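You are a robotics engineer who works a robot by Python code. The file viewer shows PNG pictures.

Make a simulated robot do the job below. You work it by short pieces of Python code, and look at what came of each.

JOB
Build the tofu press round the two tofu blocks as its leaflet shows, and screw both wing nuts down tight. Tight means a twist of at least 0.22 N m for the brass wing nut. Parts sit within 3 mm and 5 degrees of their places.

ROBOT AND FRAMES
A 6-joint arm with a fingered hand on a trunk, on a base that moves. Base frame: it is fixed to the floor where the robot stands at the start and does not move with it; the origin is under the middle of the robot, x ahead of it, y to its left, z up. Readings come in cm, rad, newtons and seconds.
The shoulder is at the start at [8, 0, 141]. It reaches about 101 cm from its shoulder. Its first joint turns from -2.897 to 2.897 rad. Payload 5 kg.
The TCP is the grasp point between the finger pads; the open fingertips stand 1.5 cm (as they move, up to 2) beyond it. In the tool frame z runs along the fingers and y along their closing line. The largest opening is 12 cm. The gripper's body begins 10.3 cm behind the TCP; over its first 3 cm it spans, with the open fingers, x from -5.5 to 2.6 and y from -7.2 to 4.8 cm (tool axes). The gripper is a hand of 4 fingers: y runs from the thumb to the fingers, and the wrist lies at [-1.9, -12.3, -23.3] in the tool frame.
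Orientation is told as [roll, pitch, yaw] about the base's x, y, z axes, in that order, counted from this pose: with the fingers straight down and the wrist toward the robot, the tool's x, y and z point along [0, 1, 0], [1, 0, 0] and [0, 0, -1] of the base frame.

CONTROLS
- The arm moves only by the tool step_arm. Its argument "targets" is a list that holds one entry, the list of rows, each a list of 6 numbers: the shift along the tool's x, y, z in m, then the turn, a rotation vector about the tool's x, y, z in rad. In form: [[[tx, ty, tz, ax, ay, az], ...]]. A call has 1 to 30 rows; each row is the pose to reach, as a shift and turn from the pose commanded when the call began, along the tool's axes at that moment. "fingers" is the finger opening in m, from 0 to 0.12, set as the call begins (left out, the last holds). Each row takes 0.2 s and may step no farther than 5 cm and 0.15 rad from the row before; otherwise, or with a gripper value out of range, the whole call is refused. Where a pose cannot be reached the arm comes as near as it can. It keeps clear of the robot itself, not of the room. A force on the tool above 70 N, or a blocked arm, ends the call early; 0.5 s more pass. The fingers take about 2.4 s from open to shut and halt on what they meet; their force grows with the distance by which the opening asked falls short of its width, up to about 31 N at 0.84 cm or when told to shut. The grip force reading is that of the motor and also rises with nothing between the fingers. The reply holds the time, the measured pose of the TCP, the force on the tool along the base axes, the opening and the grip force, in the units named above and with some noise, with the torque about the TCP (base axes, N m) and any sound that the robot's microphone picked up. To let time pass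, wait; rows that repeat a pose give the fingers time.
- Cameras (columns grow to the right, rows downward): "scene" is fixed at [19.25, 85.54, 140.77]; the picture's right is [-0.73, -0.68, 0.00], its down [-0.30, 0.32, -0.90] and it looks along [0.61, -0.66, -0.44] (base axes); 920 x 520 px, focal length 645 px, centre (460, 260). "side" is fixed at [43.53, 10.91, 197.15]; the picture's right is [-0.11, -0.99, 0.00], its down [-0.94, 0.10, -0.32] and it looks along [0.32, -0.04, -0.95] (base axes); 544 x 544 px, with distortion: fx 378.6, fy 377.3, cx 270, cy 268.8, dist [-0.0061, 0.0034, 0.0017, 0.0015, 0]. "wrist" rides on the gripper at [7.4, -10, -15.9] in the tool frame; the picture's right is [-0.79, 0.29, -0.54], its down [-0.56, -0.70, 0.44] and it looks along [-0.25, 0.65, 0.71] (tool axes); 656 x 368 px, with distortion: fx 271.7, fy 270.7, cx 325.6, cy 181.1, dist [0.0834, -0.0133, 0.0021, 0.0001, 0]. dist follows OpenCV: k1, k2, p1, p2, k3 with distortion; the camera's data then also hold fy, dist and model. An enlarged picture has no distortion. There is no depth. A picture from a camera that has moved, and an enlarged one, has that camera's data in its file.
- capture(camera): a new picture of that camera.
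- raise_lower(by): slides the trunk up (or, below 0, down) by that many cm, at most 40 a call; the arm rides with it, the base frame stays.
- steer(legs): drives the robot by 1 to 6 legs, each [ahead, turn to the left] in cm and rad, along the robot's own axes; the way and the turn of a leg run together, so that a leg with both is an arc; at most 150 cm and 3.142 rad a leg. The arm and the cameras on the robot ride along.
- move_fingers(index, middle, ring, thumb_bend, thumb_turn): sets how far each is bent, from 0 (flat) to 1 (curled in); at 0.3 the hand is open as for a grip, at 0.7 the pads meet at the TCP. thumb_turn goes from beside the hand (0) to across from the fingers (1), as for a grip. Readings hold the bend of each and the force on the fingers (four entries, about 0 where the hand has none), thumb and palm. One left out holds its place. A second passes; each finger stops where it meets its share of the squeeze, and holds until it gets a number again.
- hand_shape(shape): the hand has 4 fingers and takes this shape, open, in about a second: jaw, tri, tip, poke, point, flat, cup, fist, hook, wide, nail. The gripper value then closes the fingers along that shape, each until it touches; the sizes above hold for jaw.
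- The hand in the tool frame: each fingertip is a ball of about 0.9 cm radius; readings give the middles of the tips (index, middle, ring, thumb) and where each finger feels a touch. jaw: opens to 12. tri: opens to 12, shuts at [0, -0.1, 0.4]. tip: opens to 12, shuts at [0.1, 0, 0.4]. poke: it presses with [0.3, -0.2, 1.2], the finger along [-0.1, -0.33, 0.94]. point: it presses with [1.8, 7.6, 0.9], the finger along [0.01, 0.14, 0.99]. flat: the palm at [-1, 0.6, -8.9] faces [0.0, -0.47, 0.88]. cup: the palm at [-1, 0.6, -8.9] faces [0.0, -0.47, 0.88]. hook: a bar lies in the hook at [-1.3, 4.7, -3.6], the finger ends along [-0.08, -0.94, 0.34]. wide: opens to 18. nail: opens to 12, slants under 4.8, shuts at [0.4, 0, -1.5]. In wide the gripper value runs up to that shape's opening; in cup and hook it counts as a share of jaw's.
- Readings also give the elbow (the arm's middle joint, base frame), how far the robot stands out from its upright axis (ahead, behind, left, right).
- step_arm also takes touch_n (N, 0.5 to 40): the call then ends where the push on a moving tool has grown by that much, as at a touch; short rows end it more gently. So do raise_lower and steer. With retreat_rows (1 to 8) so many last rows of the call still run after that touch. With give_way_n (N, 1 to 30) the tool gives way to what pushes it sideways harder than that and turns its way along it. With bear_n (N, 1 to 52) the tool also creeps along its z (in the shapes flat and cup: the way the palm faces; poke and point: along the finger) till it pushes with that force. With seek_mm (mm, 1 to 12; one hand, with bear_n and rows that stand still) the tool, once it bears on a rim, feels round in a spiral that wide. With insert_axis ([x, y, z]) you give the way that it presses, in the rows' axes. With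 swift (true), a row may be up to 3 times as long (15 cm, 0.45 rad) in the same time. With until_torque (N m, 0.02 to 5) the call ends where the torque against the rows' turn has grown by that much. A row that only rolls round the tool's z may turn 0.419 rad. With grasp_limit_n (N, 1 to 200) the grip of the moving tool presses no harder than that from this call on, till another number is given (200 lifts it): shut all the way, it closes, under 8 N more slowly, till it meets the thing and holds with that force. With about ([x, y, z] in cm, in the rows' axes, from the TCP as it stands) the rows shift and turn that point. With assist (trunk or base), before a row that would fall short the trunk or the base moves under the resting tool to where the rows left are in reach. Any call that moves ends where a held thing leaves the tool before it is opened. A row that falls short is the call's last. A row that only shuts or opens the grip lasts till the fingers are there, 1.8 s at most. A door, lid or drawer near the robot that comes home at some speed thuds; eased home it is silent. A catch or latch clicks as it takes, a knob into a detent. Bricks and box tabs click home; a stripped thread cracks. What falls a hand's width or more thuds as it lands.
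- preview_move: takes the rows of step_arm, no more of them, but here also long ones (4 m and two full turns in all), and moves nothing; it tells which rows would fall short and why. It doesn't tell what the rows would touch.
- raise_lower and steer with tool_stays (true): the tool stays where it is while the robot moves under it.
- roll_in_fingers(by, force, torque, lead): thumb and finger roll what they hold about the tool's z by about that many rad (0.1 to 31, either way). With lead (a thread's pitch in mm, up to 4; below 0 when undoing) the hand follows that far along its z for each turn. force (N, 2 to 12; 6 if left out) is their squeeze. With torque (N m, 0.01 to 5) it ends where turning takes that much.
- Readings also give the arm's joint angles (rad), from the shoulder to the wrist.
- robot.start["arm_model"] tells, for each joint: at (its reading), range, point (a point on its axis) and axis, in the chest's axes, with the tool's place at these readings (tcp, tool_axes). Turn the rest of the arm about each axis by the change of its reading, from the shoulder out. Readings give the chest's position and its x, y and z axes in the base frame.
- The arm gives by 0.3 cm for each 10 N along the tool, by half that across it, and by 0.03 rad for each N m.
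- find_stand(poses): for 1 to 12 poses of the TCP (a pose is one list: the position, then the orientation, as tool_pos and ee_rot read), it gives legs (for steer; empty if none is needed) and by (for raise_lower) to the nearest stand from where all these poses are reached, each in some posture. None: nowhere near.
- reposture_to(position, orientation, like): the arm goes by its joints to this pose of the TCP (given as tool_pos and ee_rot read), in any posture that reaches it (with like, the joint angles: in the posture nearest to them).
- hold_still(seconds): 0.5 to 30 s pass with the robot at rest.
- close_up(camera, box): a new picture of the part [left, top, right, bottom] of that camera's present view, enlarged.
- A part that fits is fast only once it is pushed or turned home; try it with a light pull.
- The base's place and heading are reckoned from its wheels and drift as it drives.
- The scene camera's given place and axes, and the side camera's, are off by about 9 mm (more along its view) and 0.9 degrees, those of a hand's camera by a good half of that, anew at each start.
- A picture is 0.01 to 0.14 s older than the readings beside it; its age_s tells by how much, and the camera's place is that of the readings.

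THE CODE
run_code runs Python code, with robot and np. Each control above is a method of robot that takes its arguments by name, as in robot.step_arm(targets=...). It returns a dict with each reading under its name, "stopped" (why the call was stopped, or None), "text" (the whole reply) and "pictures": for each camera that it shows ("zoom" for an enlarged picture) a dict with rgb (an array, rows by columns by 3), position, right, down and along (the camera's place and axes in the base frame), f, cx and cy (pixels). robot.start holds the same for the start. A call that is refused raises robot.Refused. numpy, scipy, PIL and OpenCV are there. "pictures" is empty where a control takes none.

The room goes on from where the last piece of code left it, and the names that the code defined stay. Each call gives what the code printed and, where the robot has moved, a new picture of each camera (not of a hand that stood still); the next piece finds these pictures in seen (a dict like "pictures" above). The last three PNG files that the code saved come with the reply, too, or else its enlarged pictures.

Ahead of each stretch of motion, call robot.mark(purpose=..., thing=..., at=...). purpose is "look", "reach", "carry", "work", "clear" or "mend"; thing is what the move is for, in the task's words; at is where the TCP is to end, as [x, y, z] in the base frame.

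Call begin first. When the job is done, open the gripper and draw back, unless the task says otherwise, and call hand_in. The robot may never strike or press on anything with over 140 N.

Request:
begin()

```text
The code runs in /workdir/runs/start0.
t: 0.0
tool_pos: [46.3, -37.47, 107.53]
ee_rot: [0.0, -0.002, 0.001]
contact_force: [0.2, 0.9, -0.5]
moment: [-0.01, 0.0, -0.01]
gripper_width: 11.96
finger_force: 0.2
shape: jaw
bend: [0.3, 0.3, 0.3, 0.3, 0.97]
finger forces: [0.0, 0.0, 0.0, 0.0, 0.1, 0.1]
fingertips: [[0.79, 6.79, 0.39], [-1.43, 6.88, 0.45], [-3.64, 6.91, 0.05], [-0.08, -6.88, 0.23]]
joint angles: [0.988, 0.496, 0.0, 1.962, 0.583, -1.993, -0.616]
elbow: [20.56, -19.14, 106.8]
trunk travel left (down, up): [-68.9, 15.1]
robot x, y, heading: [0.26, 0.36, 0.001]
stands out: [55.5, 29.6, 33.8, 45.0]
chest position: [0.01, -0.02, 141.03]
chest axes: [[1.0, 0.0, -0.0001], [0.0, 1.0, 0.0001], [0.0001, -0.0001, 1.0]]
at 0 s; pictures: scene, wrist, side
```

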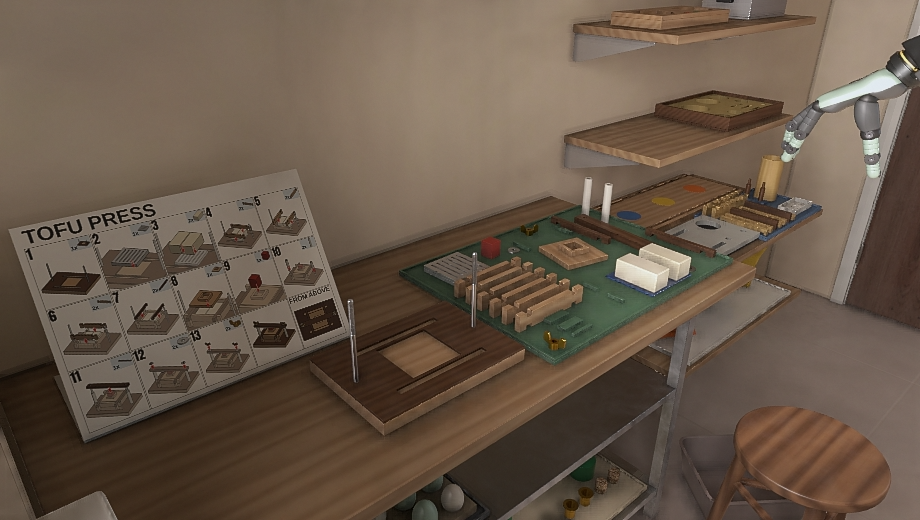

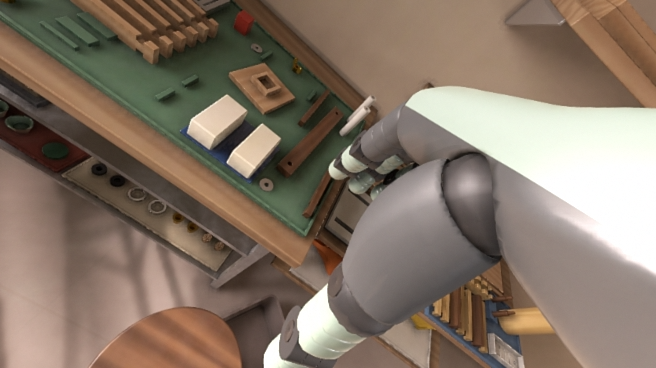

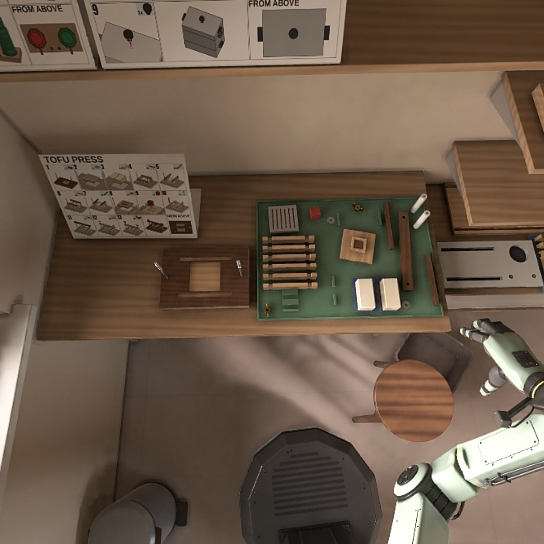

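```python
from PIL import Image
import cv2, json
def save(p,name):
    Image.fromarray(p['rgb'] if isinstance(p,dict) else p).save(name)
print(robot.start.keys())
for k,v in robot.start.items():
    if k not in('pictures','text'): print(k,v)
for c,p in robot.start['pictures'].items():
    print(c,{k:v for k,v in p.items() if k!='rgb'})
r=robot.close_up(camera='scene',box=[0,160,360,450]); print(r['text']); p=r['pictures']['zoom']; print(p['rgb'].shape); save(p,'a.png')
r=robot.close_up(camera='side',box=[30,140,210,250]); p=r['pictures']['zoom']; print(p['rgb'].shape); save(p,'b.png')
```

```text
dict_keys(['stopped', 'text', 't', 'tool_pos', 'ee_rot', 'contact_force', 'moment', 'gripper_width', 'finger_force', 'shape', 'bend', 'finger forces', 'fingertips', 'joint angles', 'elbow', 'trunk travel left (down, up)', 'robot x, y, heading', 'stands out', 'chest position', 'chest axes', 'pictures', 'arm_model'])
stopped None
t 0.0
tool_pos [46.3, -37.47, 107.53]
ee_rot [0.0, -0.002, 0.001]
contact_force [0.2, 0.9, -0.5]
moment [-0.01, 0.0, -0.01]
gripper_width 11.96
finger_force 0.2
shape jaw
bend [0.3, 0.3, 0.3, 0.3, 0.97]
finger forces [0.0, 0.0, 0.0, 0.0, 0.1, 0.1]
fingertips [[0.79, 6.79, 0.39], [-1.43, 6.88, 0.45], [-3.64, 6.91, 0.05], [-0.08, -6.88, 0.23]]
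joint angles [0.988, 0.496, 0.0, 1.962, 0.583, -1.993, -0.616]
elbow [20.56, -19.14, 106.8]
trunk travel left (down, up) [-68.9, 15.1]
robot x, y, heading [0.26, 0.36, 0.001]
stands out [55.5, 29.6, 33.8, 45.0]
chest position [0.01, -0.02, 141.03]
chest axes [[1.0, 0.0, -0.0001], [0.0, 1.0, 0.0001], [0.0001, -0.0001, 1.0]]
arm_model {'at': [0.98751, 0.49602, 0.0, 1.96245, 0.58329, -1.99334, -0.61593], 'range': [[-2.86234, 2.86234], [-1.15192, 2.16421], [0.0, 0.0], [0.03491, 2.56563], [-2.86234, 2.86234], [-2.00713, 2.00713], [-3.00197, 3.00197]], 'point': [[7.99, 0.02, 10.51], [7.99, 0.02, 0.01], [11.19, -4.83, -10.73], [20.54, -19.0, -33.95], [25.98, -27.23, -27.96], [34.01, -39.41, -10.03], [38.22, -39.41, -15.62]], 'axis': [[0.0001, -0.0001, -1.0], [-0.8346, -0.5508, 0.0], [0.0, 0.0, 0.0], [-0.8346, -0.5508, 0.0], [0.3477, -0.5268, 0.7757], [-0.4613, -0.8163, -0.3476], [0.6019, -0.0001, -0.7986]], 'slides': [False, False, False, False, False, False, False], 'tcp': [46.31, -37.47, -33.33], 'tool_axes': [[0.0, 1.0, -0.0001], [1.0, 0.0, 0.0001], [0.0001, -0.0001, -1.0]]}
scene {'position': array([ 19.25,  85.54, 140.77]), 'right': array([-0.7318, -0.6815,  0.    ]), 'down': array([-0.3017,  0.324 , -0.8966]), 'along': array([ 0.611 , -0.6562, -0.4428]), 'f': 645.0, 'cx': 460.0, 'cy': 260.0, 'age_s': 0.102}
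wrist {'position': array([ 36.33, -30.14, 123.52]), 'right': array([ 0.2891, -0.7889,  0.5423]), 'down': array([-0.6995, -0.5607, -0.443 ]), 'along': array([ 0.6535, -0.2513, -0.7139]), 'f': 271.7, 'cx': 325.6, 'cy': 181.1, 'fy': 270.7, 'dist': array([ 0.0834, -0.0133,  0.0021,  0.0001,  0.    ]), 'model': 'radial', 'age_s': 0.103}
side {'position': array([ 43.53,  10.91, 197.15]), 'right': array([-0.1091, -0.994 ,  0.    ]), 'down': array([-0.9411,  0.1033, -0.3218]), 'along': array([ 0.3199, -0.0351, -0.9468]), 'f': 378.6, 'cx': 270.0, 'cy': 268.8, 'fy': 377.3, 'dist': array([-0.0061,  0.0034,  0.0017,  0.0015,  0.    ]), 'model': 'radial', 'age_s': 0.119}
1.79 times; it has an f, cx and cy of its own
(520, 920, 3)
(544, 544, 3)
at 0 s; pictures: a.png, b.png
```

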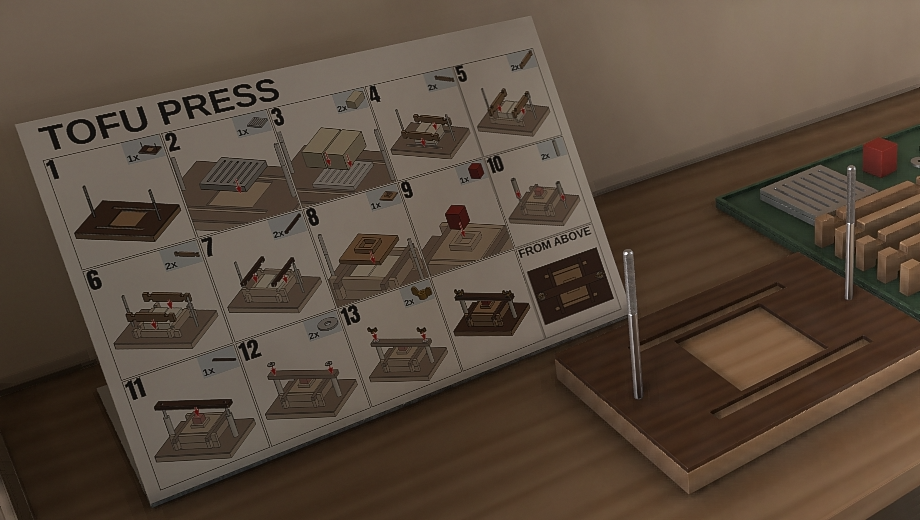

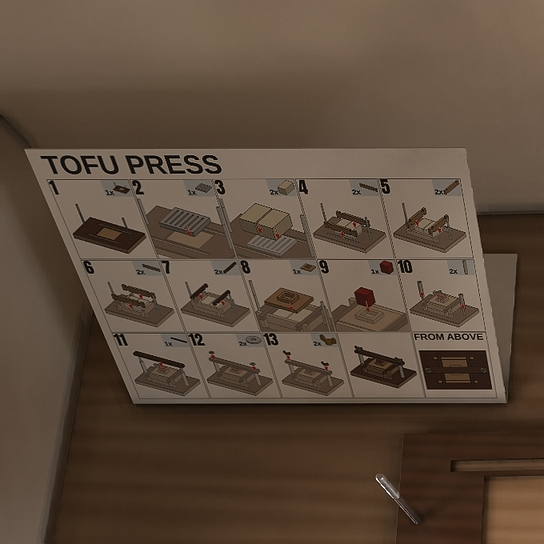

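```python
def zoom(cam,box,name=None,gain=1.0):
    r=robot.close_up(camera=cam,box=box); p=r['pictures']['zoom']
    if name:
        save(np.clip(p['rgb'].astype(float)*gain,0,255).astype(np.uint8),name)
    return p
zoom('scene',[20,215,173,302],'a.png',1.7)
zoom('scene',[160,185,313,272],'b.png',1.7)
zoom('scene',[40,280,193,367],'c.png',1.7)
```

```text
at 0 s; pictures: a.png, b.png, c.png
```

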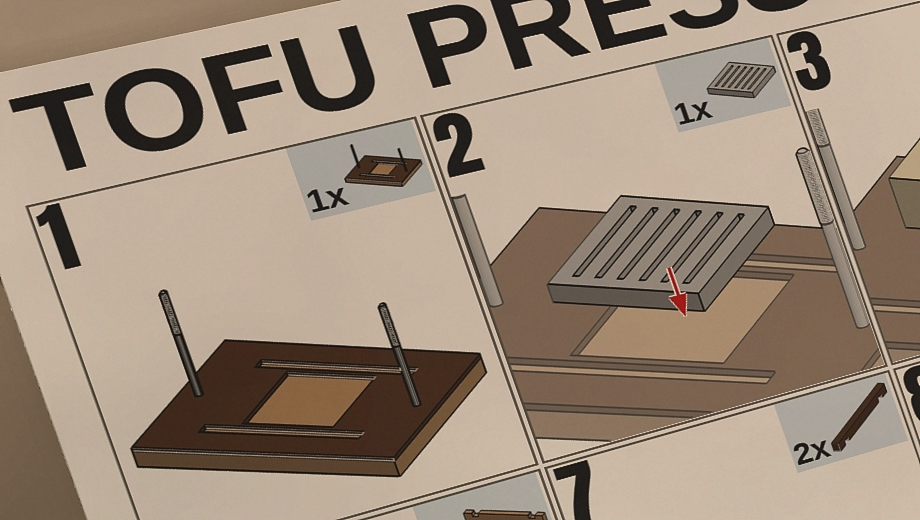

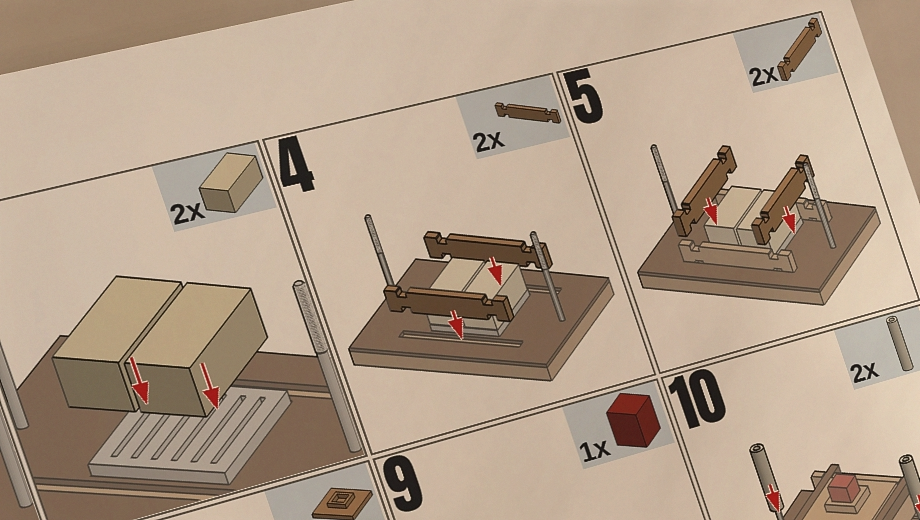

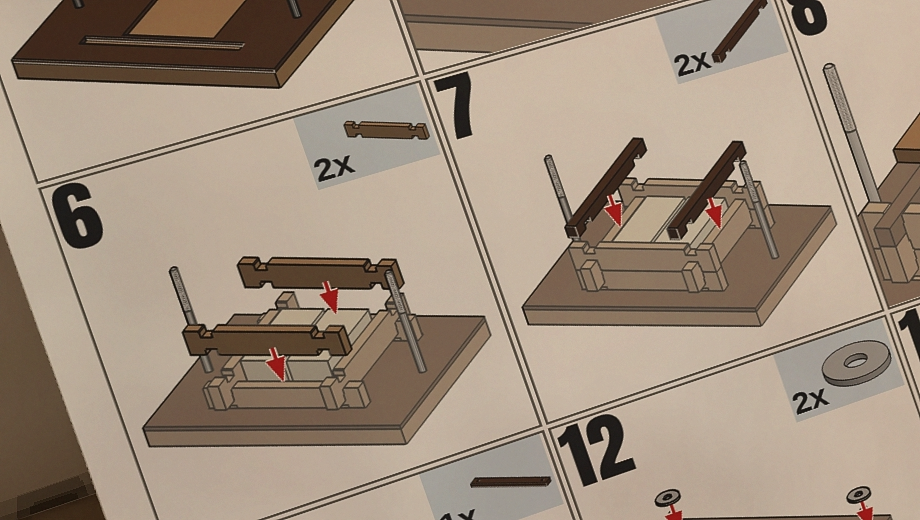

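```python
zoom('scene',[175,240,328,327],'a.png',1.7)
zoom('scene',[65,335,218,422],'b.png',1.7)
zoom('scene',[195,290,348,377],'c.png',1.7)
```

```text
at 0 s; pictures: a.png, b.png, c.png
```

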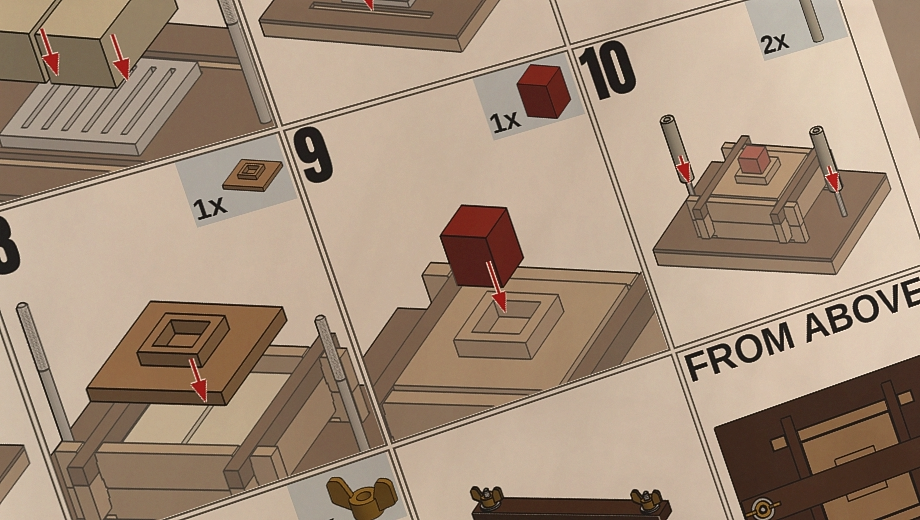

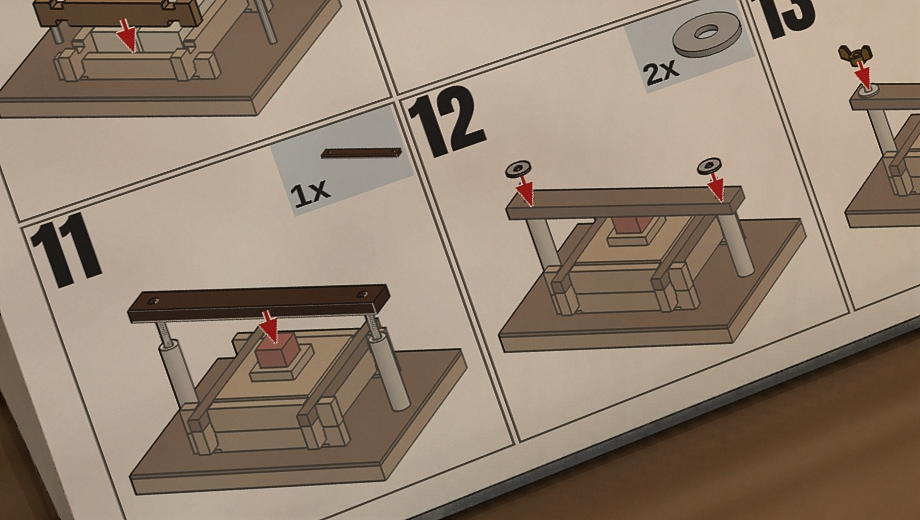

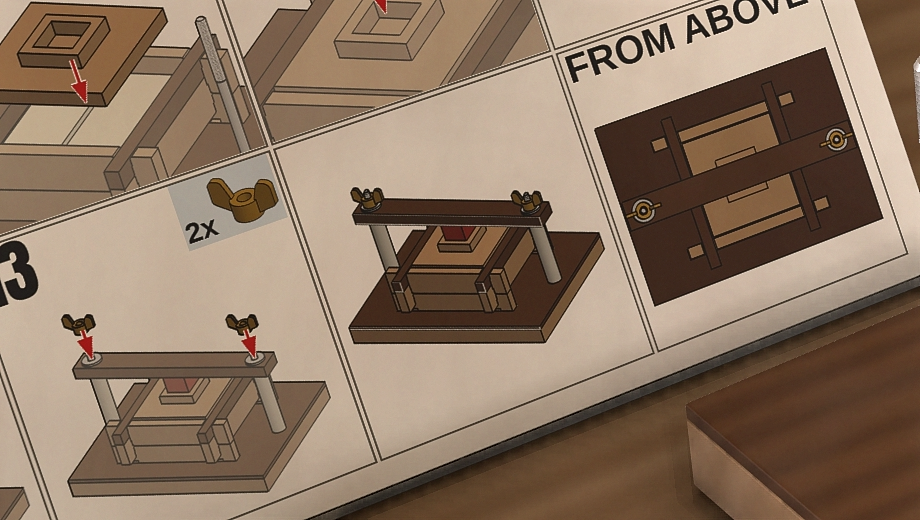

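```python
zoom('side',[250,165,450,335],'a.png',1.4)
zoom('scene',[390,165,770,370],'b.png',1.4)
zoom('scene',[295,240,535,440],'c.png',1.4)
```

```text
at 0 s; pictures: a.png, b.png, c.png
```

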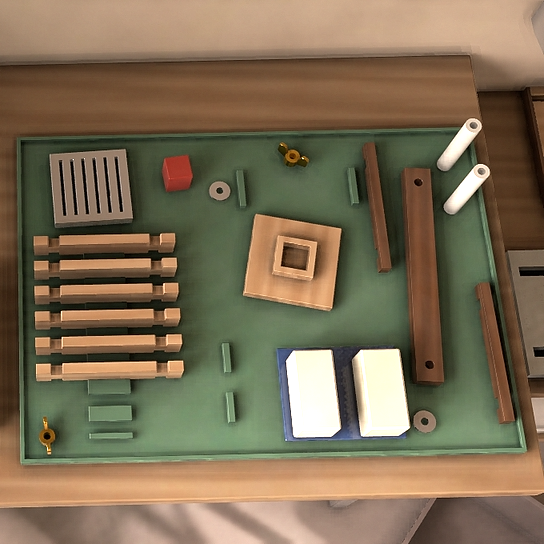

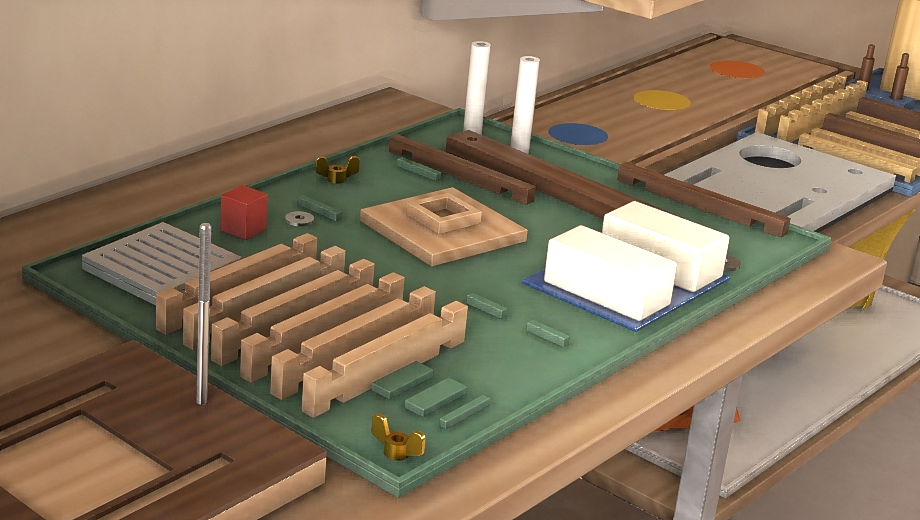

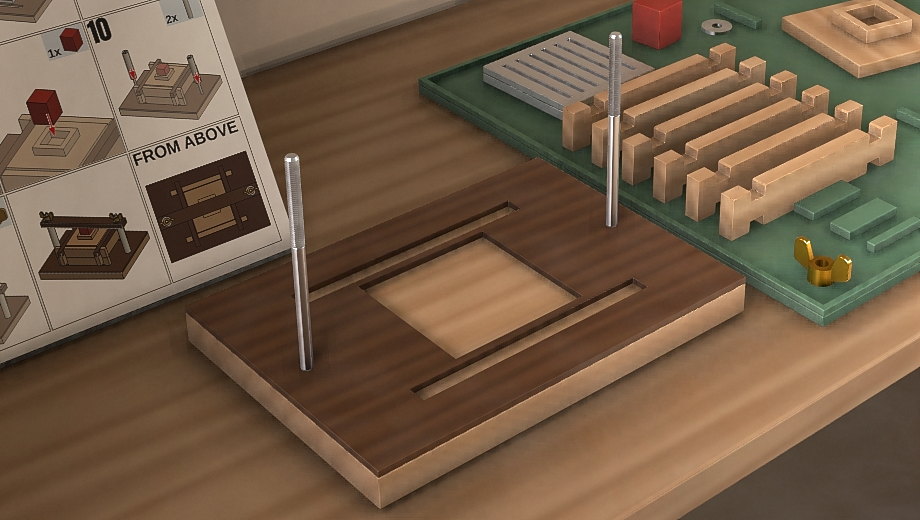

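```python
Z={}
Z['s_base']=zoom('side',[150,225,260,335],'a.png',1.5)
Z['s_slat']=zoom('side',[250,190,350,290],'b.png',1.3)
Z['s_r']=zoom('side',[340,185,445,290],'c.png',1.3)
```

```text
at 0 s; pictures: a.png, b.png, c.png
```

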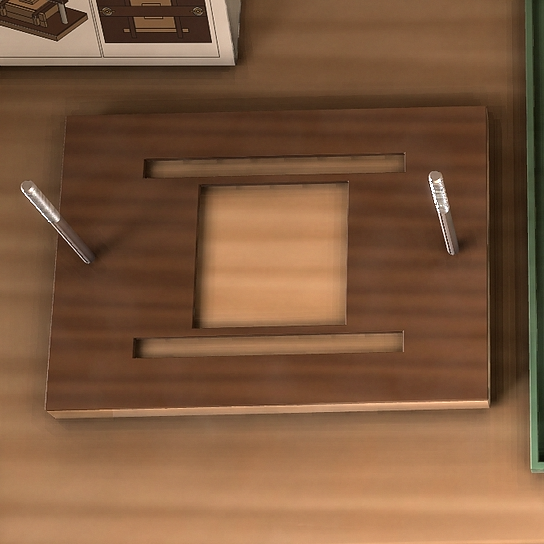

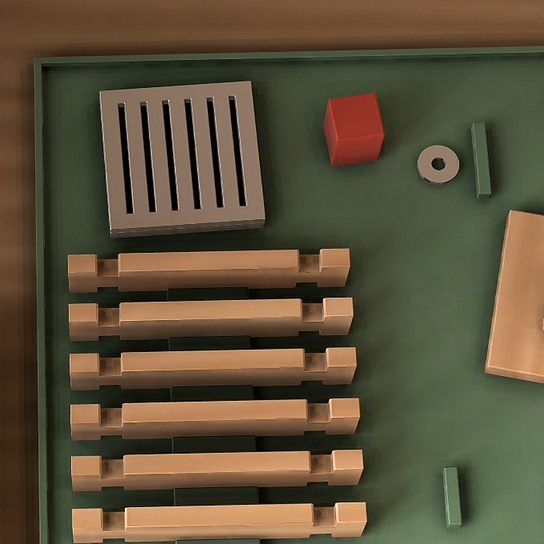

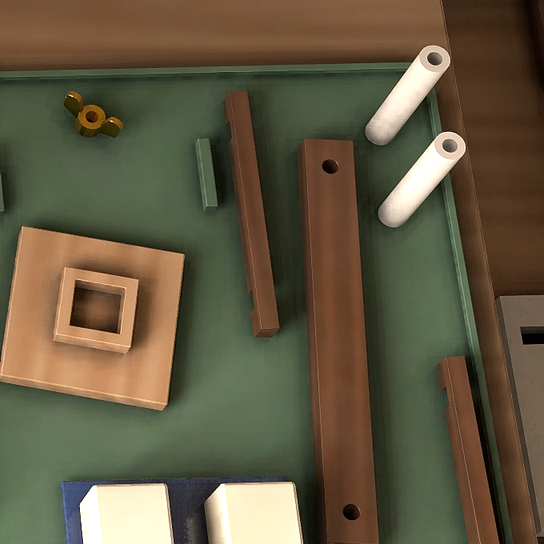

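```python
Z['c_slat']=zoom('scene',[440,245,600,355],'a.png',1.3)
Z['c_grid']=zoom('scene',[410,205,570,295],'b.png',1.3)
Z['c_r']=zoom('scene',[555,170,760,300],'c.png',1.2)
```

```text
at 0 s; pictures: a.png, b.png, c.png
```

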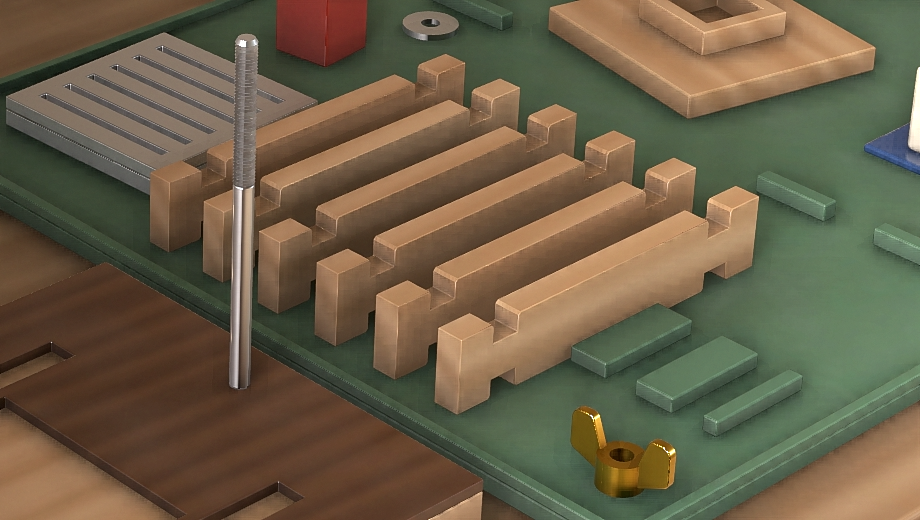

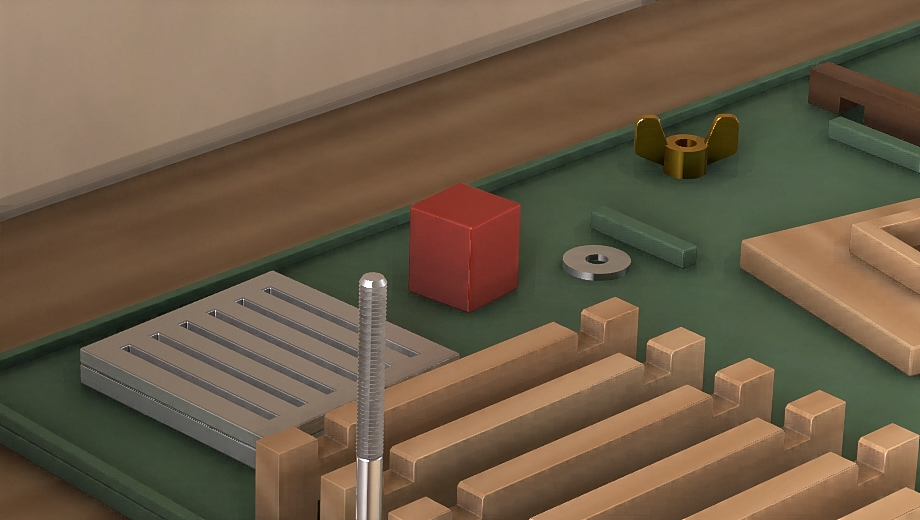

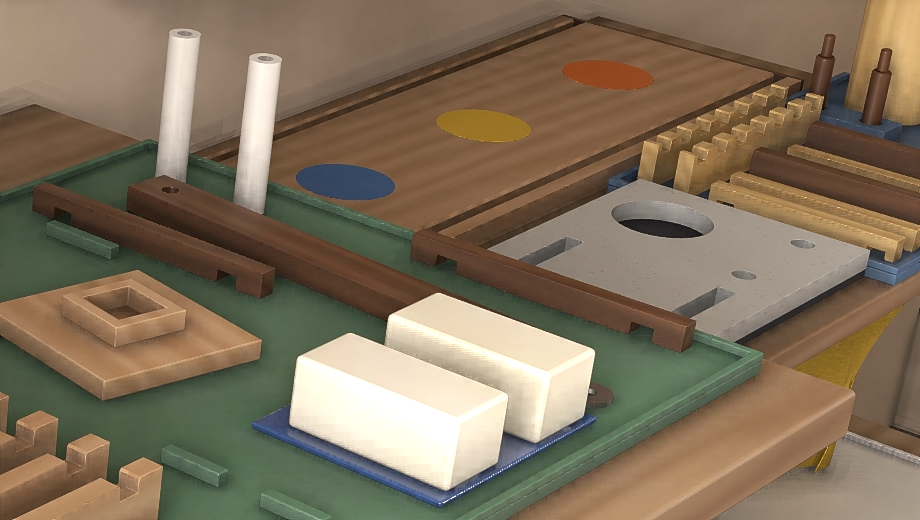

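```python
from scipy.spatial.transform import Rotation as Rot
from scipy.optimize import least_squares
np.set_printoptions(precision=2,suppress=True,linewidth=160)
Z['c_base']=zoom('scene',[295,240,535,440])
for k in Z: print(k,{a:b for a,b in Z[k].items() if a!='rgb'})
def camR(p): return np.array([p['right'],p['down'],p['along']]).T
def ray(p,uv):
    fy=p.get('fy',p['f'])
    if p.get('dist') is not None and np.any(p['dist']):
        K=np.array([[p['f'],0,p['cx']],[0,fy,p['cy']],[0,0,1.]])
        x,y=cv2.undistortPoints(np.array([[uv]],float),K,np.array(p['dist']))[0,0]
    else: x,y=(uv[0]-p['cx'])/p['f'],(uv[1]-p['cy'])/fy
    d=camR(p)@np.array([x,y,1.]); return np.array(p['position'],float),d/np.linalg.norm(d)
def tri(*obs):
    A=np.zeros((3,3));b=np.zeros(3);rs=[]
    for p,uv in obs:
        o,d=ray(p,uv);M=np.eye(3)-np.outer(d,d);A+=M;b+=M@o;rs.append((o,M))
    X=np.linalg.solve(A,b);return X,max(np.linalg.norm(M@(X-o)) for o,M in rs)
def onz(p,uv,z):
    o,d=ray(p,uv);return o+d*(z-o[2])/d[2]
def proj(p,X):
    X=np.atleast_2d(np.array(X,float));c=(X-np.array(p['position']))@camR(p);fy=p.get('fy',p['f'])
    x,y=c[:,0]/c[:,2],c[:,1]/c[:,2]
    if p.get('dist') is not None and np.any(p['dist']):
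        k1,k2,p1,p2,k3=p['dist'];r2=x*x+y*y;k=1+k1*r2+k2*r2*r2+k3*r2**3
        x,y=x*k+2*p1*x*y+p2*(r2+2*x*x),y*k+p1*(r2+2*y*y)+2*p2*x*y
    return np.c_[x*p['f']+p['cx'],y*fy+p['cy']]
C={'bFL':((66,115),(186,312)),'bFR':((487,106),(536,157)),'bNR':((489,401),(746,281)),'bNL':((46,410),(380,476)),
'rLt':((27,186),(291,157)),'rRt':((435,176),(615,36)),'rLb':((89,260),(306,368)),'rRb':((452,251),(611,224)),
'qFL':((199,185),(359,288)),'qFR':((349,181),(484,232)),'qNR':((346,324),(583,297)),'qNL':((192,328),(456,359)),
'gF_FR':((405,152),(508,201)),'gF_NR':((405,172),(521,209)),'gN_FL':((134,338),(410,390)),'gN_NL':((133,358),(422,400)),'gN_FR':((403,331),(635,277)),'gN_NR':((403,351),(647,286))}
for k,(a,b) in C.items(): print(k,*tri((Z['s_base'],a),(Z['c_base'],b)))
for k,a,b in [('tube1',(434,58),(184,33)),('tube2',(450,145),(265,58)),('barhole',(330,166),(171,189)),('lidNR',(184,254),(138,270))]:
    print(k,*tri((Z['s_r'],a),(Z['c_r'],b)))
```

```text
s_base {'position': array([ 43.53,  10.91, 197.15]), 'right': array([-0.11, -0.99,  0.  ]), 'down': array([-0.94,  0.1 , -0.32]), 'along': array([ 0.32, -0.04, -0.95]), 'f': 1862.6, 'cx': 592.4, 'cy': 217.0, 'age_s': 0.119}
s_slat {'position': array([ 43.53,  10.91, 197.15]), 'right': array([-0.11, -0.99,  0.  ]), 'down': array([-0.94,  0.1 , -0.32]), 'along': array([ 0.32, -0.04, -0.95]), 'f': 2050.5, 'cx': 109.4, 'cy': 428.8, 'age_s': 0.119}
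s_r {'position': array([ 43.53,  10.91, 197.15]), 'right': array([-0.11, -0.99,  0.  ]), 'down': array([-0.94,  0.1 , -0.32]), 'along': array([ 0.32, -0.04, -0.95]), 'f': 1950.5, 'cx': -359.1, 'cy': 434.5, 'age_s': 0.119}
c_slat {'position': array([ 19.25,  85.54, 140.77]), 'right': array([-0.73, -0.68,  0.  ]), 'down': array([-0.3 ,  0.32, -0.9 ]), 'along': array([ 0.61, -0.66, -0.44]), 'f': 3048.9, 'cx': 176.4, 'cy': 70.9, 'age_s': 0.102}
c_grid {'position': array([ 19.25,  85.54, 140.77]), 'right': array([-0.73, -0.68,  0.  ]), 'down': array([-0.3 ,  0.32, -0.9 ]), 'along': array([ 0.61, -0.66, -0.44]), 'f': 3708.5, 'cx': 287.5, 'cy': 317.5, 'age_s': 0.102}
c_r {'position': array([ 19.25,  85.54, 140.77]), 'right': array([-0.73, -0.68,  0.  ]), 'down': array([-0.3 ,  0.32, -0.9 ]), 'along': array([ 0.61, -0.66, -0.44]), 'f': 2579.8, 'cx': -330.0, 'cy': 360.0, 'age_s': 0.102}
c_base {'position': array([ 19.25,  85.54, 140.77]), 'right': array([-0.73, -0.68,  0.  ]), 'down': array([-0.3 ,  0.32, -0.9 ]), 'along': array([ 0.61, -0.66, -0.44]), 'f': 1676.9, 'cx': 577.0, 'cy': 52.0, 'age_s': 0.102}
bFL [93.23 40.58 82.24] 0.0481765979954604
bFR [90.92 12.77 82.14] 0.00862067442513487
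bNR [71.02 14.49 81.77] 0.014979353213700234
bNL [73.44 42.3  82.22] 0.08749271838870792
rLt [83.02 39.29 96.37] 0.02520880344202158
rRt [81.09 15.86 95.93] 0.13077630801570617
rLb [83.03 39.35 82.56] 0.17194311997887615
rRb [81.02 15.94 82.32] 0.00812858163288734
qFL [87.31 32.01 82.42] 0.004198526697068505
qFR [86.51 22.21 82.27] 0.056218678691099984
qNR [76.91 23.09 82.15] 0.01129486882912447
qNL [77.69 32.88 82.43] 0.05102413600424965
gF_FR [88.14 18.4  82.24] 0.0646668301139806
gF_NR [86.77 18.53 82.24] 0.03879785779154031
gN_FL [77.46 36.59 82.44] 0.07696411143277522
gN_NL [76.21 36.73 82.45] 0.15009278015722238
gN_FR [75.96 19.47 82.29] 0.07271439567640357
gN_NR [74.74 19.61 82.22] 0.012444398747757403
tube1 [ 98.9  -45.34  89.08] 0.4868861838595176
tube2 [ 92.92 -44.89  89.02] 0.45127980995783235
barhole [ 95.99 -40.79  80.98] 0.4386221251102685
lidNR [ 91.05 -30.05  80.64] 0.340224157761094
at 0 s; pictures: 019_zoom.png
```

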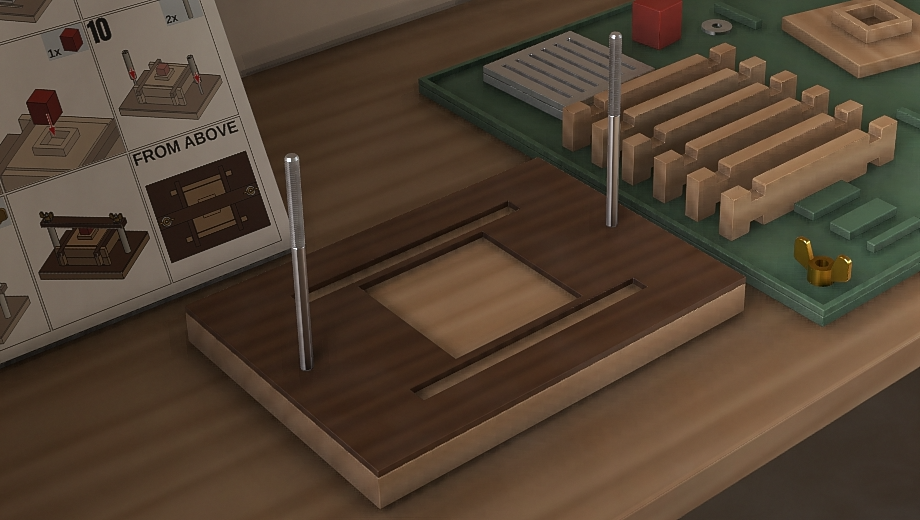

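```python
import time,os
print(os.getcwd())
S0=robot.start['pictures']
print('stool',tri((S0['side'],(414,400)),(S0['scene'],(812,455))))
for uv in [(374,400),(414,360),(453,400),(414,440)]: print(onz(S0['side'],uv,45))
for uv in [(38,337),(250,334),(450,328),(422,172)]: print('table',onz(S0['side'],uv,80))
for uv in [(310,429),(240,500),(381,500)]: print('base',onz(S0['side'],uv,25))
Z['s_tofu']=zoom('side',[345,240,450,330],'a.png',0.9)
Z['s_near']=zoom('side',[250,245,350,330],'b.png',1.3)
zoom('side',[220,300,520,544],'c.png',1.5)
```

```text
/workdir/runs/start0
stool (array([ 36.28, -44.79,  40.7 ]), np.float64(0.15589584361910933))
[ 38.26 -28.15  45.  ]
[ 51.18 -46.66  45.  ]
[ 35.03 -57.92  45.  ]
[ 22.98 -40.    45.  ]
table [68.83 80.3  80.  ]
table [62.6  15.03 80.  ]
table [ 57.74 -46.76  80.  ]
table [113.78 -51.56  80.  ]
base [29.13 -4.34 25.  ]
base [ 6.28 27.08 25.  ]
base [  0.26 -28.59  25.  ]
at 0 s; pictures: a.png, b.png, c.png
```

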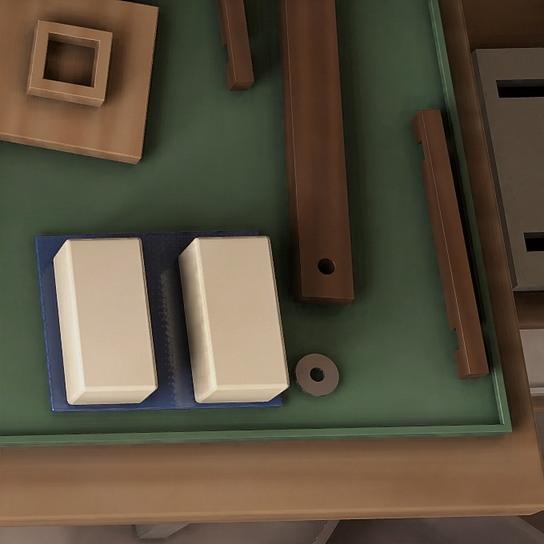

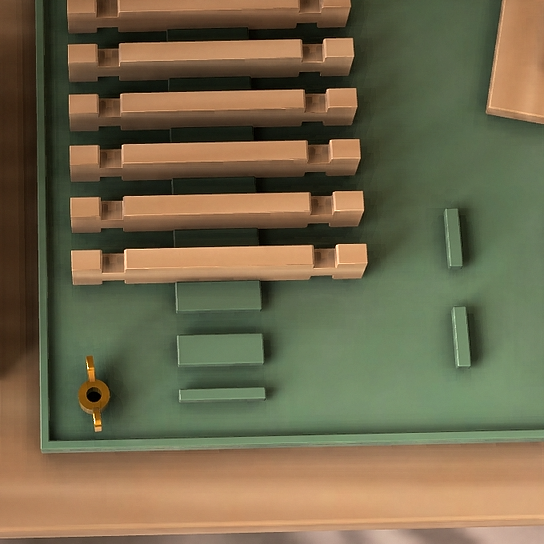

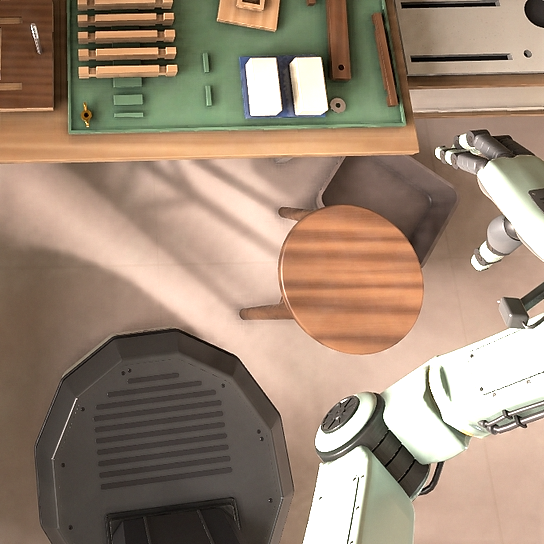

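```python
Z['c_tray']=zoom('scene',[390,165,770,370])
Z['c_tofu']=zoom('scene',[600,225,753,312],'a.png',0.9)
Z['c_lid']=zoom('scene',[510,200,663,287],'b.png',1.2)
Z['c_near']=zoom('scene',[480,280,633,367],'c.png',1.3)
```

```text
at 0 s; pictures: a.png, b.png, c.png
```

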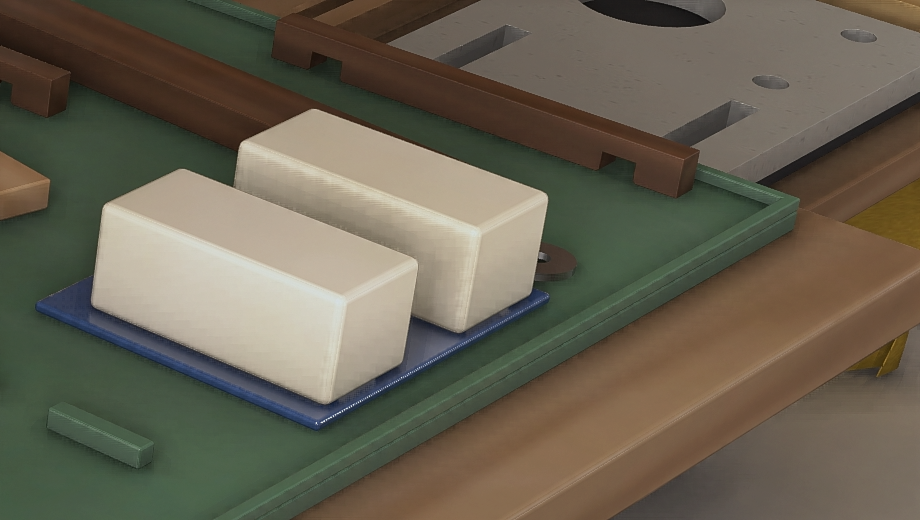

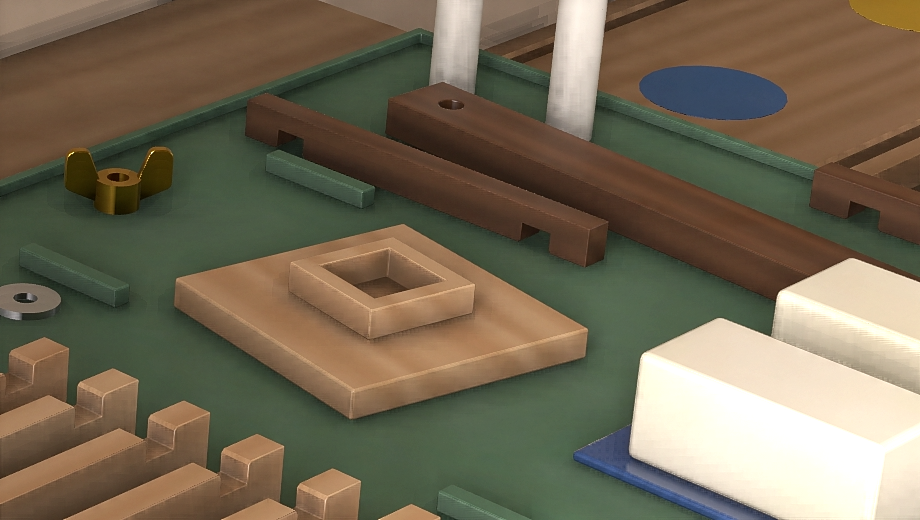

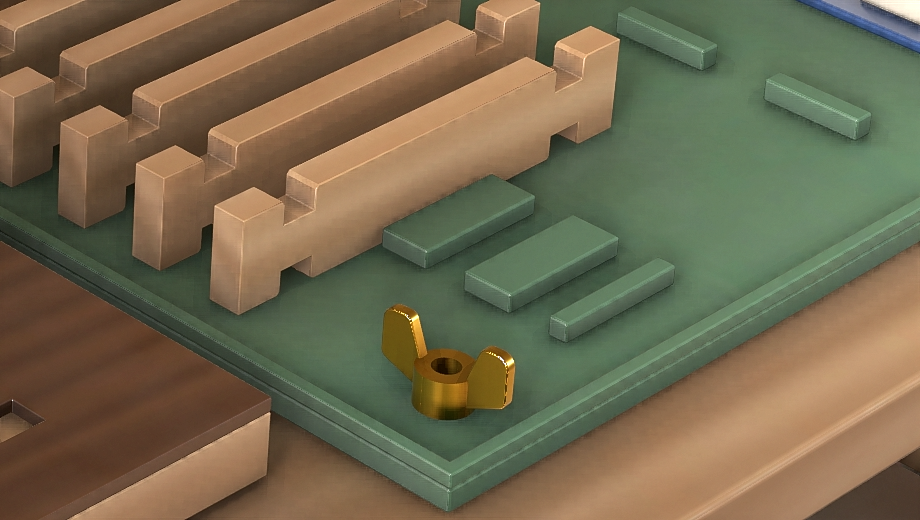

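```python
def Rz(a): c,s=np.cos(a),np.sin(a); return np.array([[c,-s,0],[s,c,0],[0,0,1.]])
def corr(p,c):
    q=dict(p); R=Rot.from_rotvec(c[3:6]).as_matrix()@camR(p)
    u,s_,vt=np.linalg.svd(R); R=u@vt
    q['position']=np.array(p['position'])+c[:3]; q['right'],q['down'],q['along']=R.T; return q
P=dict(zt=79.7,zy=80.1,bx=82.1,by=27.5,ba=-0.085,bL=20,bW=28,bH=2.4,q=9.7,gx=5.7,gw=1.3,gl=17.2,rod=11.75,rodH=13.7,
 grx=95,gry=3,gra=-0.03,gr=9.3,grH=1.2, rdx=96,rdy=-8,rda=0,rd=2.8,rdH=3.4,
 sx=72,sy=3,sa=-0.085,sp=3,sL=16.6,sT=1.2,sH=3.4,
 ldx=86,ldy=-22,lda=-0.25,ld=9.3,ldH=1.2,lo=4.4,li=3,loH=1,
 t1x=69,t1y=-22,t1a=-.08,t2x=69,t2y=-29,t2a=-.08,tL=9,tW=4.4,tH=4.2,tz=0.3,
 d1x=90,d1y=-33,d1a=-.08,d2x=72,d2y=-43,d2a=-.08,dL=16.6,dT=1.2,dH=1.7,
 brx=83,bry=-37,bra=-.15,brL=27,brW=3,brH=1.6,
 yx=82,yy=-16,ya=-.085,yL=40,yW=57,yH=0.8)
def LP(P,n,x,y,z): return np.array([P[n+'x'],P[n+'y'],0])+Rz(P[n+'a'])@np.array([x,y,z])
SG={'FL':(1,1),'FR':(1,-1),'NR':(-1,-1),'NL':(-1,1)}
def pt(P,part,c,top=1):
    a,b=SG.get(c,(0,0))
    zb=P['zt']+P['bH']; zy=P['zy']
    if part=='b': return LP(P,'b',a*P['bL']/2,b*P['bW']/2,P['zt']+top*P['bH'])
    if part=='q': return LP(P,'b',a*P['q']/2,b*P['q']/2,zb)
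    if part in('gF','gN'): return LP(P,'b',(1 if part=='gF' else -1)*P['gx']+a*P['gw']/2,b*P['gl']/2,zb)
    if part in('rL','rR'): return LP(P,'b',0,(1 if part=='rL' else -1)*P['rod'],zb+top*P['rodH'])
    if part=='gr': return LP(P,'gr',a*P['gr']/2,b*P['gr']/2,zy+top*P['grH'])
    if part=='rd': return LP(P,'rd',a*P['rd']/2,b*P['rd']/2,zy+top*P['rdH'])
    if part[0]=='s': return LP(P,'s',(6-int(part[1]))*P['sp']+a*P['sT']/2,b*P['sL']/2,zy+top*P['sH'])
    if part=='ld': return LP(P,'ld',a*P['ld']/2,b*P['ld']/2,zy+top*P['ldH'])
    if part in('lo','li'): return LP(P,'ld',a*P[part]/2,b*P[part]/2,zy+P['ldH']+top*P['loH'])
    if part in('t1','t2'): return LP(P,part,a*P['tL']/2,b*P['tW']/2,zy+P['tz']+top*P['tH'])
    if part in('d1','d2'): return LP(P,part,a*P['dL']/2,b*P['dT']/2,zy+top*P['dH'])
    if part=='br': return LP(P,'br',a*P['brL']/2,b*P['brW']/2,zy+top*P['brH'])
    if part=='brh': return LP(P,'br',a*P['rod'],0,zy+top*P['brH'])
    if part=='y': return LP(P,'y',a*P['yL']/2,b*P['yW']/2,zy+P['yH'] if top else P['zt'])
OB=[]
def ob(pic,part,top=1,**k):
    for c,uv in k.items(): OB.append((pic,part,c,top,np.array(uv,float)))
ob('s_base','b',FL=(66,115),FR=(487,106),NR=(489,401),NL=(46,410)); ob('c_base','b',FL=(186,312),FR=(536,157),NR=(746,281),NL=(380,476)); ob('c_base','b',0,NL=(381,509),NR=(745,312))
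ob('s_base','q',FL=(199,185),FR=(349,181),NR=(346,324),NL=(192,328)); ob('c_base','q',FL=(359,288),FR=(484,232),NR=(583,297),NL=(456,359))
ob('s_base','gF',FL=(144,159),FR=(405,152),NR=(405,172),NL=(143,179)); ob('c_base','gF',FR=(508,201),NR=(521,209))
ob('s_base','gN',FL=(134,338),FR=(403,331),NR=(403,351),NL=(133,358)); ob('c_base','gN',FL=(410,390),NL=(422,400),FR=(635,277),NR=(647,286))
ob('s_base','rL',C=(27,186));ob('s_base','rR',C=(435,176));ob('c_base','rL',C=(291,157));ob('c_base','rR',C=(615,36))
ob('c_base','rL',0,C=(306,367));ob('c_base','rR',0,C=(611,224)); ob('c_slat','rR',C=(246,38)); ob('c_slat','rR',0,C=(239,384))
ob('s_slat','gr',FL=(100,91),FR=(251,81),NR=(265,219),NL=(110,230)); ob('c_grid','gr',FL=(80,349),FR=(273,270),NR=(460,355)); ob('c_grid','gr',0,FL=(81,384))
ob('s_slat','rd',FL=(328,99),FR=(375,93),NR=(384,133),NL=(336,139)); ob('c_grid','rd',FL=(410,206),FR=(463,183),NR=(521,203),NL=(470,227)); ob('c_grid','rd',0,NL=(469,312),FL=(409,290),NR=(518,287))
ob('s_slat','s1',FL=(68,255),NL=(68,273),FR=(349,248),NR=(351,266)); ob('s_near','s6',FL=(71,251),NL=(72,271),FR=(366,243),NR=(368,263))
ob('c_near','s6',FL=(214,206),NL=(242,222),FR=(591,26),NR=(620,39)); ob('c_near','s6',0,NL=(239,315),FL=(211,299),NR=(611,126))
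ob('c_slat','s1',FL=(149,172),NL=(169,182),FR=(445,54),NR=(465,63)); ob('c_slat','s1',0,NL=(170,251))
ob('s_r','ld',FL=(22,227),FR=(184,254),NR=(166,403)); ob('c_lid','ld',FL=(175,279),FR=(403,224),NR=(588,328),NL=(353,391)); ob('c_lid','ld',0,NL=(352,419),NR=(586,356),FL=(175,306))
ob('s_r','lo',FL=(65,267),FR=(138,279),NR=(131,346),NL=(56,334)); ob('s_r','li',FL=(76,280),FR=(125,288),NR=(119,333),NL=(70,325))
ob('c_lid','lo',FL=(290,261),FR=(393,237),NR=(475,284),NL=(371,311)); ob('c_lid','li',FL=(320,265),FR=(389,248),NR=(445,280),NL=(375,298))
ob('s_tofu','t1',FL=(68,239),FR=(141,237),NR=(158,388),NL=(82,390)); ob('s_tofu','t2',FL=(194,237),FR=(269,236),NR=(289,386),NL=(213,388))
ob('c_tofu','t1',FL=(102,206),FR=(182,167),NR=(420,261),NL=(342,300)); ob('c_tofu','t1',0,FL=(90,304),NL=(326,406),NR=(403,362))
ob('c_tofu','t2',FL=(238,143),FR=(314,107),NR=(550,193),NL=(477,230)); ob('c_tofu','t2',0,NL=(461,335),NR=(534,292))
ob('s_r','d1',FL=(229,91),FR=(247,91),NR=(279,329),NL=(260,330)); ob('c_lid','d1',FL=(247,100),FR=(267,93),NR=(608,222),NL=(589,231)); ob('c_lid','d1',0,FL=(246,133),NL=(586,267))
ob('s_tofu','d2',FL=(422,111),FR=(441,110),NR=(489,373),NL=(469,374)); ob('c_tofu','d2',FL=(276,20),FR=(295,12),NR=(699,151),NL=(683,160)); ob('c_tofu','d2',0,NL=(677,198),FL=(273,55))
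ob('s_r','br',FL=(304,140),FR=(353,140)); ob('s_tofu','br',NL=(302,298),NR=(354,298)); ob('c_lid','br',FL=(388,99),FR=(442,81)); ob('c_lid','br',0,FL=(386,133))
ob('s_r','brh',FL=(330,166)); ob('s_tofu','brh',NL=(326,266)); ob('c_lid','brh',FL=(451,104))
ob('s_slat','y',FL=(34,58)); ob('s_near','y',NL=(41,447)); ob('s_tofu','y',NR=(511,426)); ob('c_tray','y',FL=(23,268)); ob('c_lid','y',FR=(422,29)); ob('c_tofu','y',NR=(799,200)); ob('c_near','y',NL=(450,477)); ob('c_near','y',0,NL=(449,513)); ob('c_tofu','y',0,NR=(794,232))
keys=list(P)
def unpack(v): return dict(zip(keys,v[12:])),{'s':v[:6],'c':v[6:12]}
def res(v):
    Q,cc=unpack(v); cams={k:corr(Z[k],cc[k[0]]) for k in Z}
    r=[(proj(cams[pic],pt(Q,part,c,top))[0]-uv)/1.2 for pic,part,c,top,uv in OB]
    return np.r_[np.concatenate(r),v[:3]/.55,v[3:6]/.009,v[6:9]/.55,v[9:12]/.009,(v[12:]-v0[12:])/20]
v0=np.r_[np.zeros(12),[P[k] for k in keys]]
s=least_squares(res,v0,loss='soft_l1'); P,CC=unpack(s.x)
np.set_printoptions(precision=3)
print(CC); print({k:round(float(x),3) for k,x in P.items()})
rr=res(s.x)[:2*len(OB)].reshape(-1,2)*1.2; print(np.sqrt((rr**2).mean()))
for o,e in zip(OB,rr):
    if np.hypot(*e)>2.2: print(o,e)
```

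```text
{'s': array([-0.022, -0.071, -0.115,  0.006, -0.001, -0.005]), 'c': array([ 0.006,  0.077,  0.113, -0.01 ,  0.001,  0.006])}
{'zt': 80.72, 'zy': 81.516, 'bx': 81.991, 'by': 27.818, 'ba': -0.089, 'bL': 19.842, 'bW': 27.621, 'bH': 2.656, 'q': 9.668, 'gx': 6.017, 'gw': 1.298, 'gl': 17.027, 'rod': 11.672, 'rodH': 13.664, 'grx': 99.492, 'gry': 0.663, 'gra': -0.043, 'gr': 9.46, 'grH': 1.298, 'rdx': 99.743, 'rdy': -10.057, 'rda': 0.021, 'rd': 2.875, 'rdH': 3.445, 'sx': 75.733, 'sy': 1.512, 'sa': -0.091, 'sp': 3.168, 'sL': 16.781, 'sT': 1.153, 'sH': 3.089, 'ldx': 87.021, 'ldy': -22.249, 'lda': -0.303, 'ld': 10.38, 'ldH': 1.077, 'lo': 4.641, 'li': 3.121, 'loH': 1.212, 't1x': 70.223, 't1y': -21.023, 't1a': -0.094, 't2x': 69.435, 't2y': -28.596, 't2a': -0.089, 'tL': 9.14, 'tW': 4.436, 'tH': 3.726, 'tz': 0.466, 'd1x': 92.927, 'd1y': -33.71, 'd1a': -0.096, 'd2x': 73.059, 'd2y': -43.363, 'd2a': -0.083, 'dL': 16.791, 'dT': 1.171, 'dH': 1.468, 'brx': 83.722, 'bry': -37.224, 'bra': -0.172, 'brL': 27.22, 'brW': 3.115, 'brH': 1.486, 'yx': 84.442, 'yy': -17.624, 'ya': -0.092, 'yL': 41.346, 'yW': 57.192, 'yH': 0.36}
0.9161285444839573
('c_base', 'b', 'FL', 1, array([186., 312.])) [-1.39  -5.667]
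('c_base', 'b', 'NR', 1, array([746., 281.])) [ 0.304 -3.564]
('c_base', 'b', 'NL', 1, array([380., 476.])) [-0.846 -3.47 ]
('c_base', 'b', 'NL', 0, array([381., 509.])) [0.361 3.573]
('c_grid', 'rd', 'FR', 1, array([463., 183.])) [-2.278 -0.679]
('c_tofu', 't2', 'NR', 0, array([534., 292.])) [-2.162  1.298]
('s_tofu', 'y', 'NR', 1, array([511., 426.])) [-0.084  5.669]
('c_tofu', 'y', 'NR', 0, array([794., 232.])) [-0.626 -2.935]
at 0 s; pictures: none, as the robot has not moved
```

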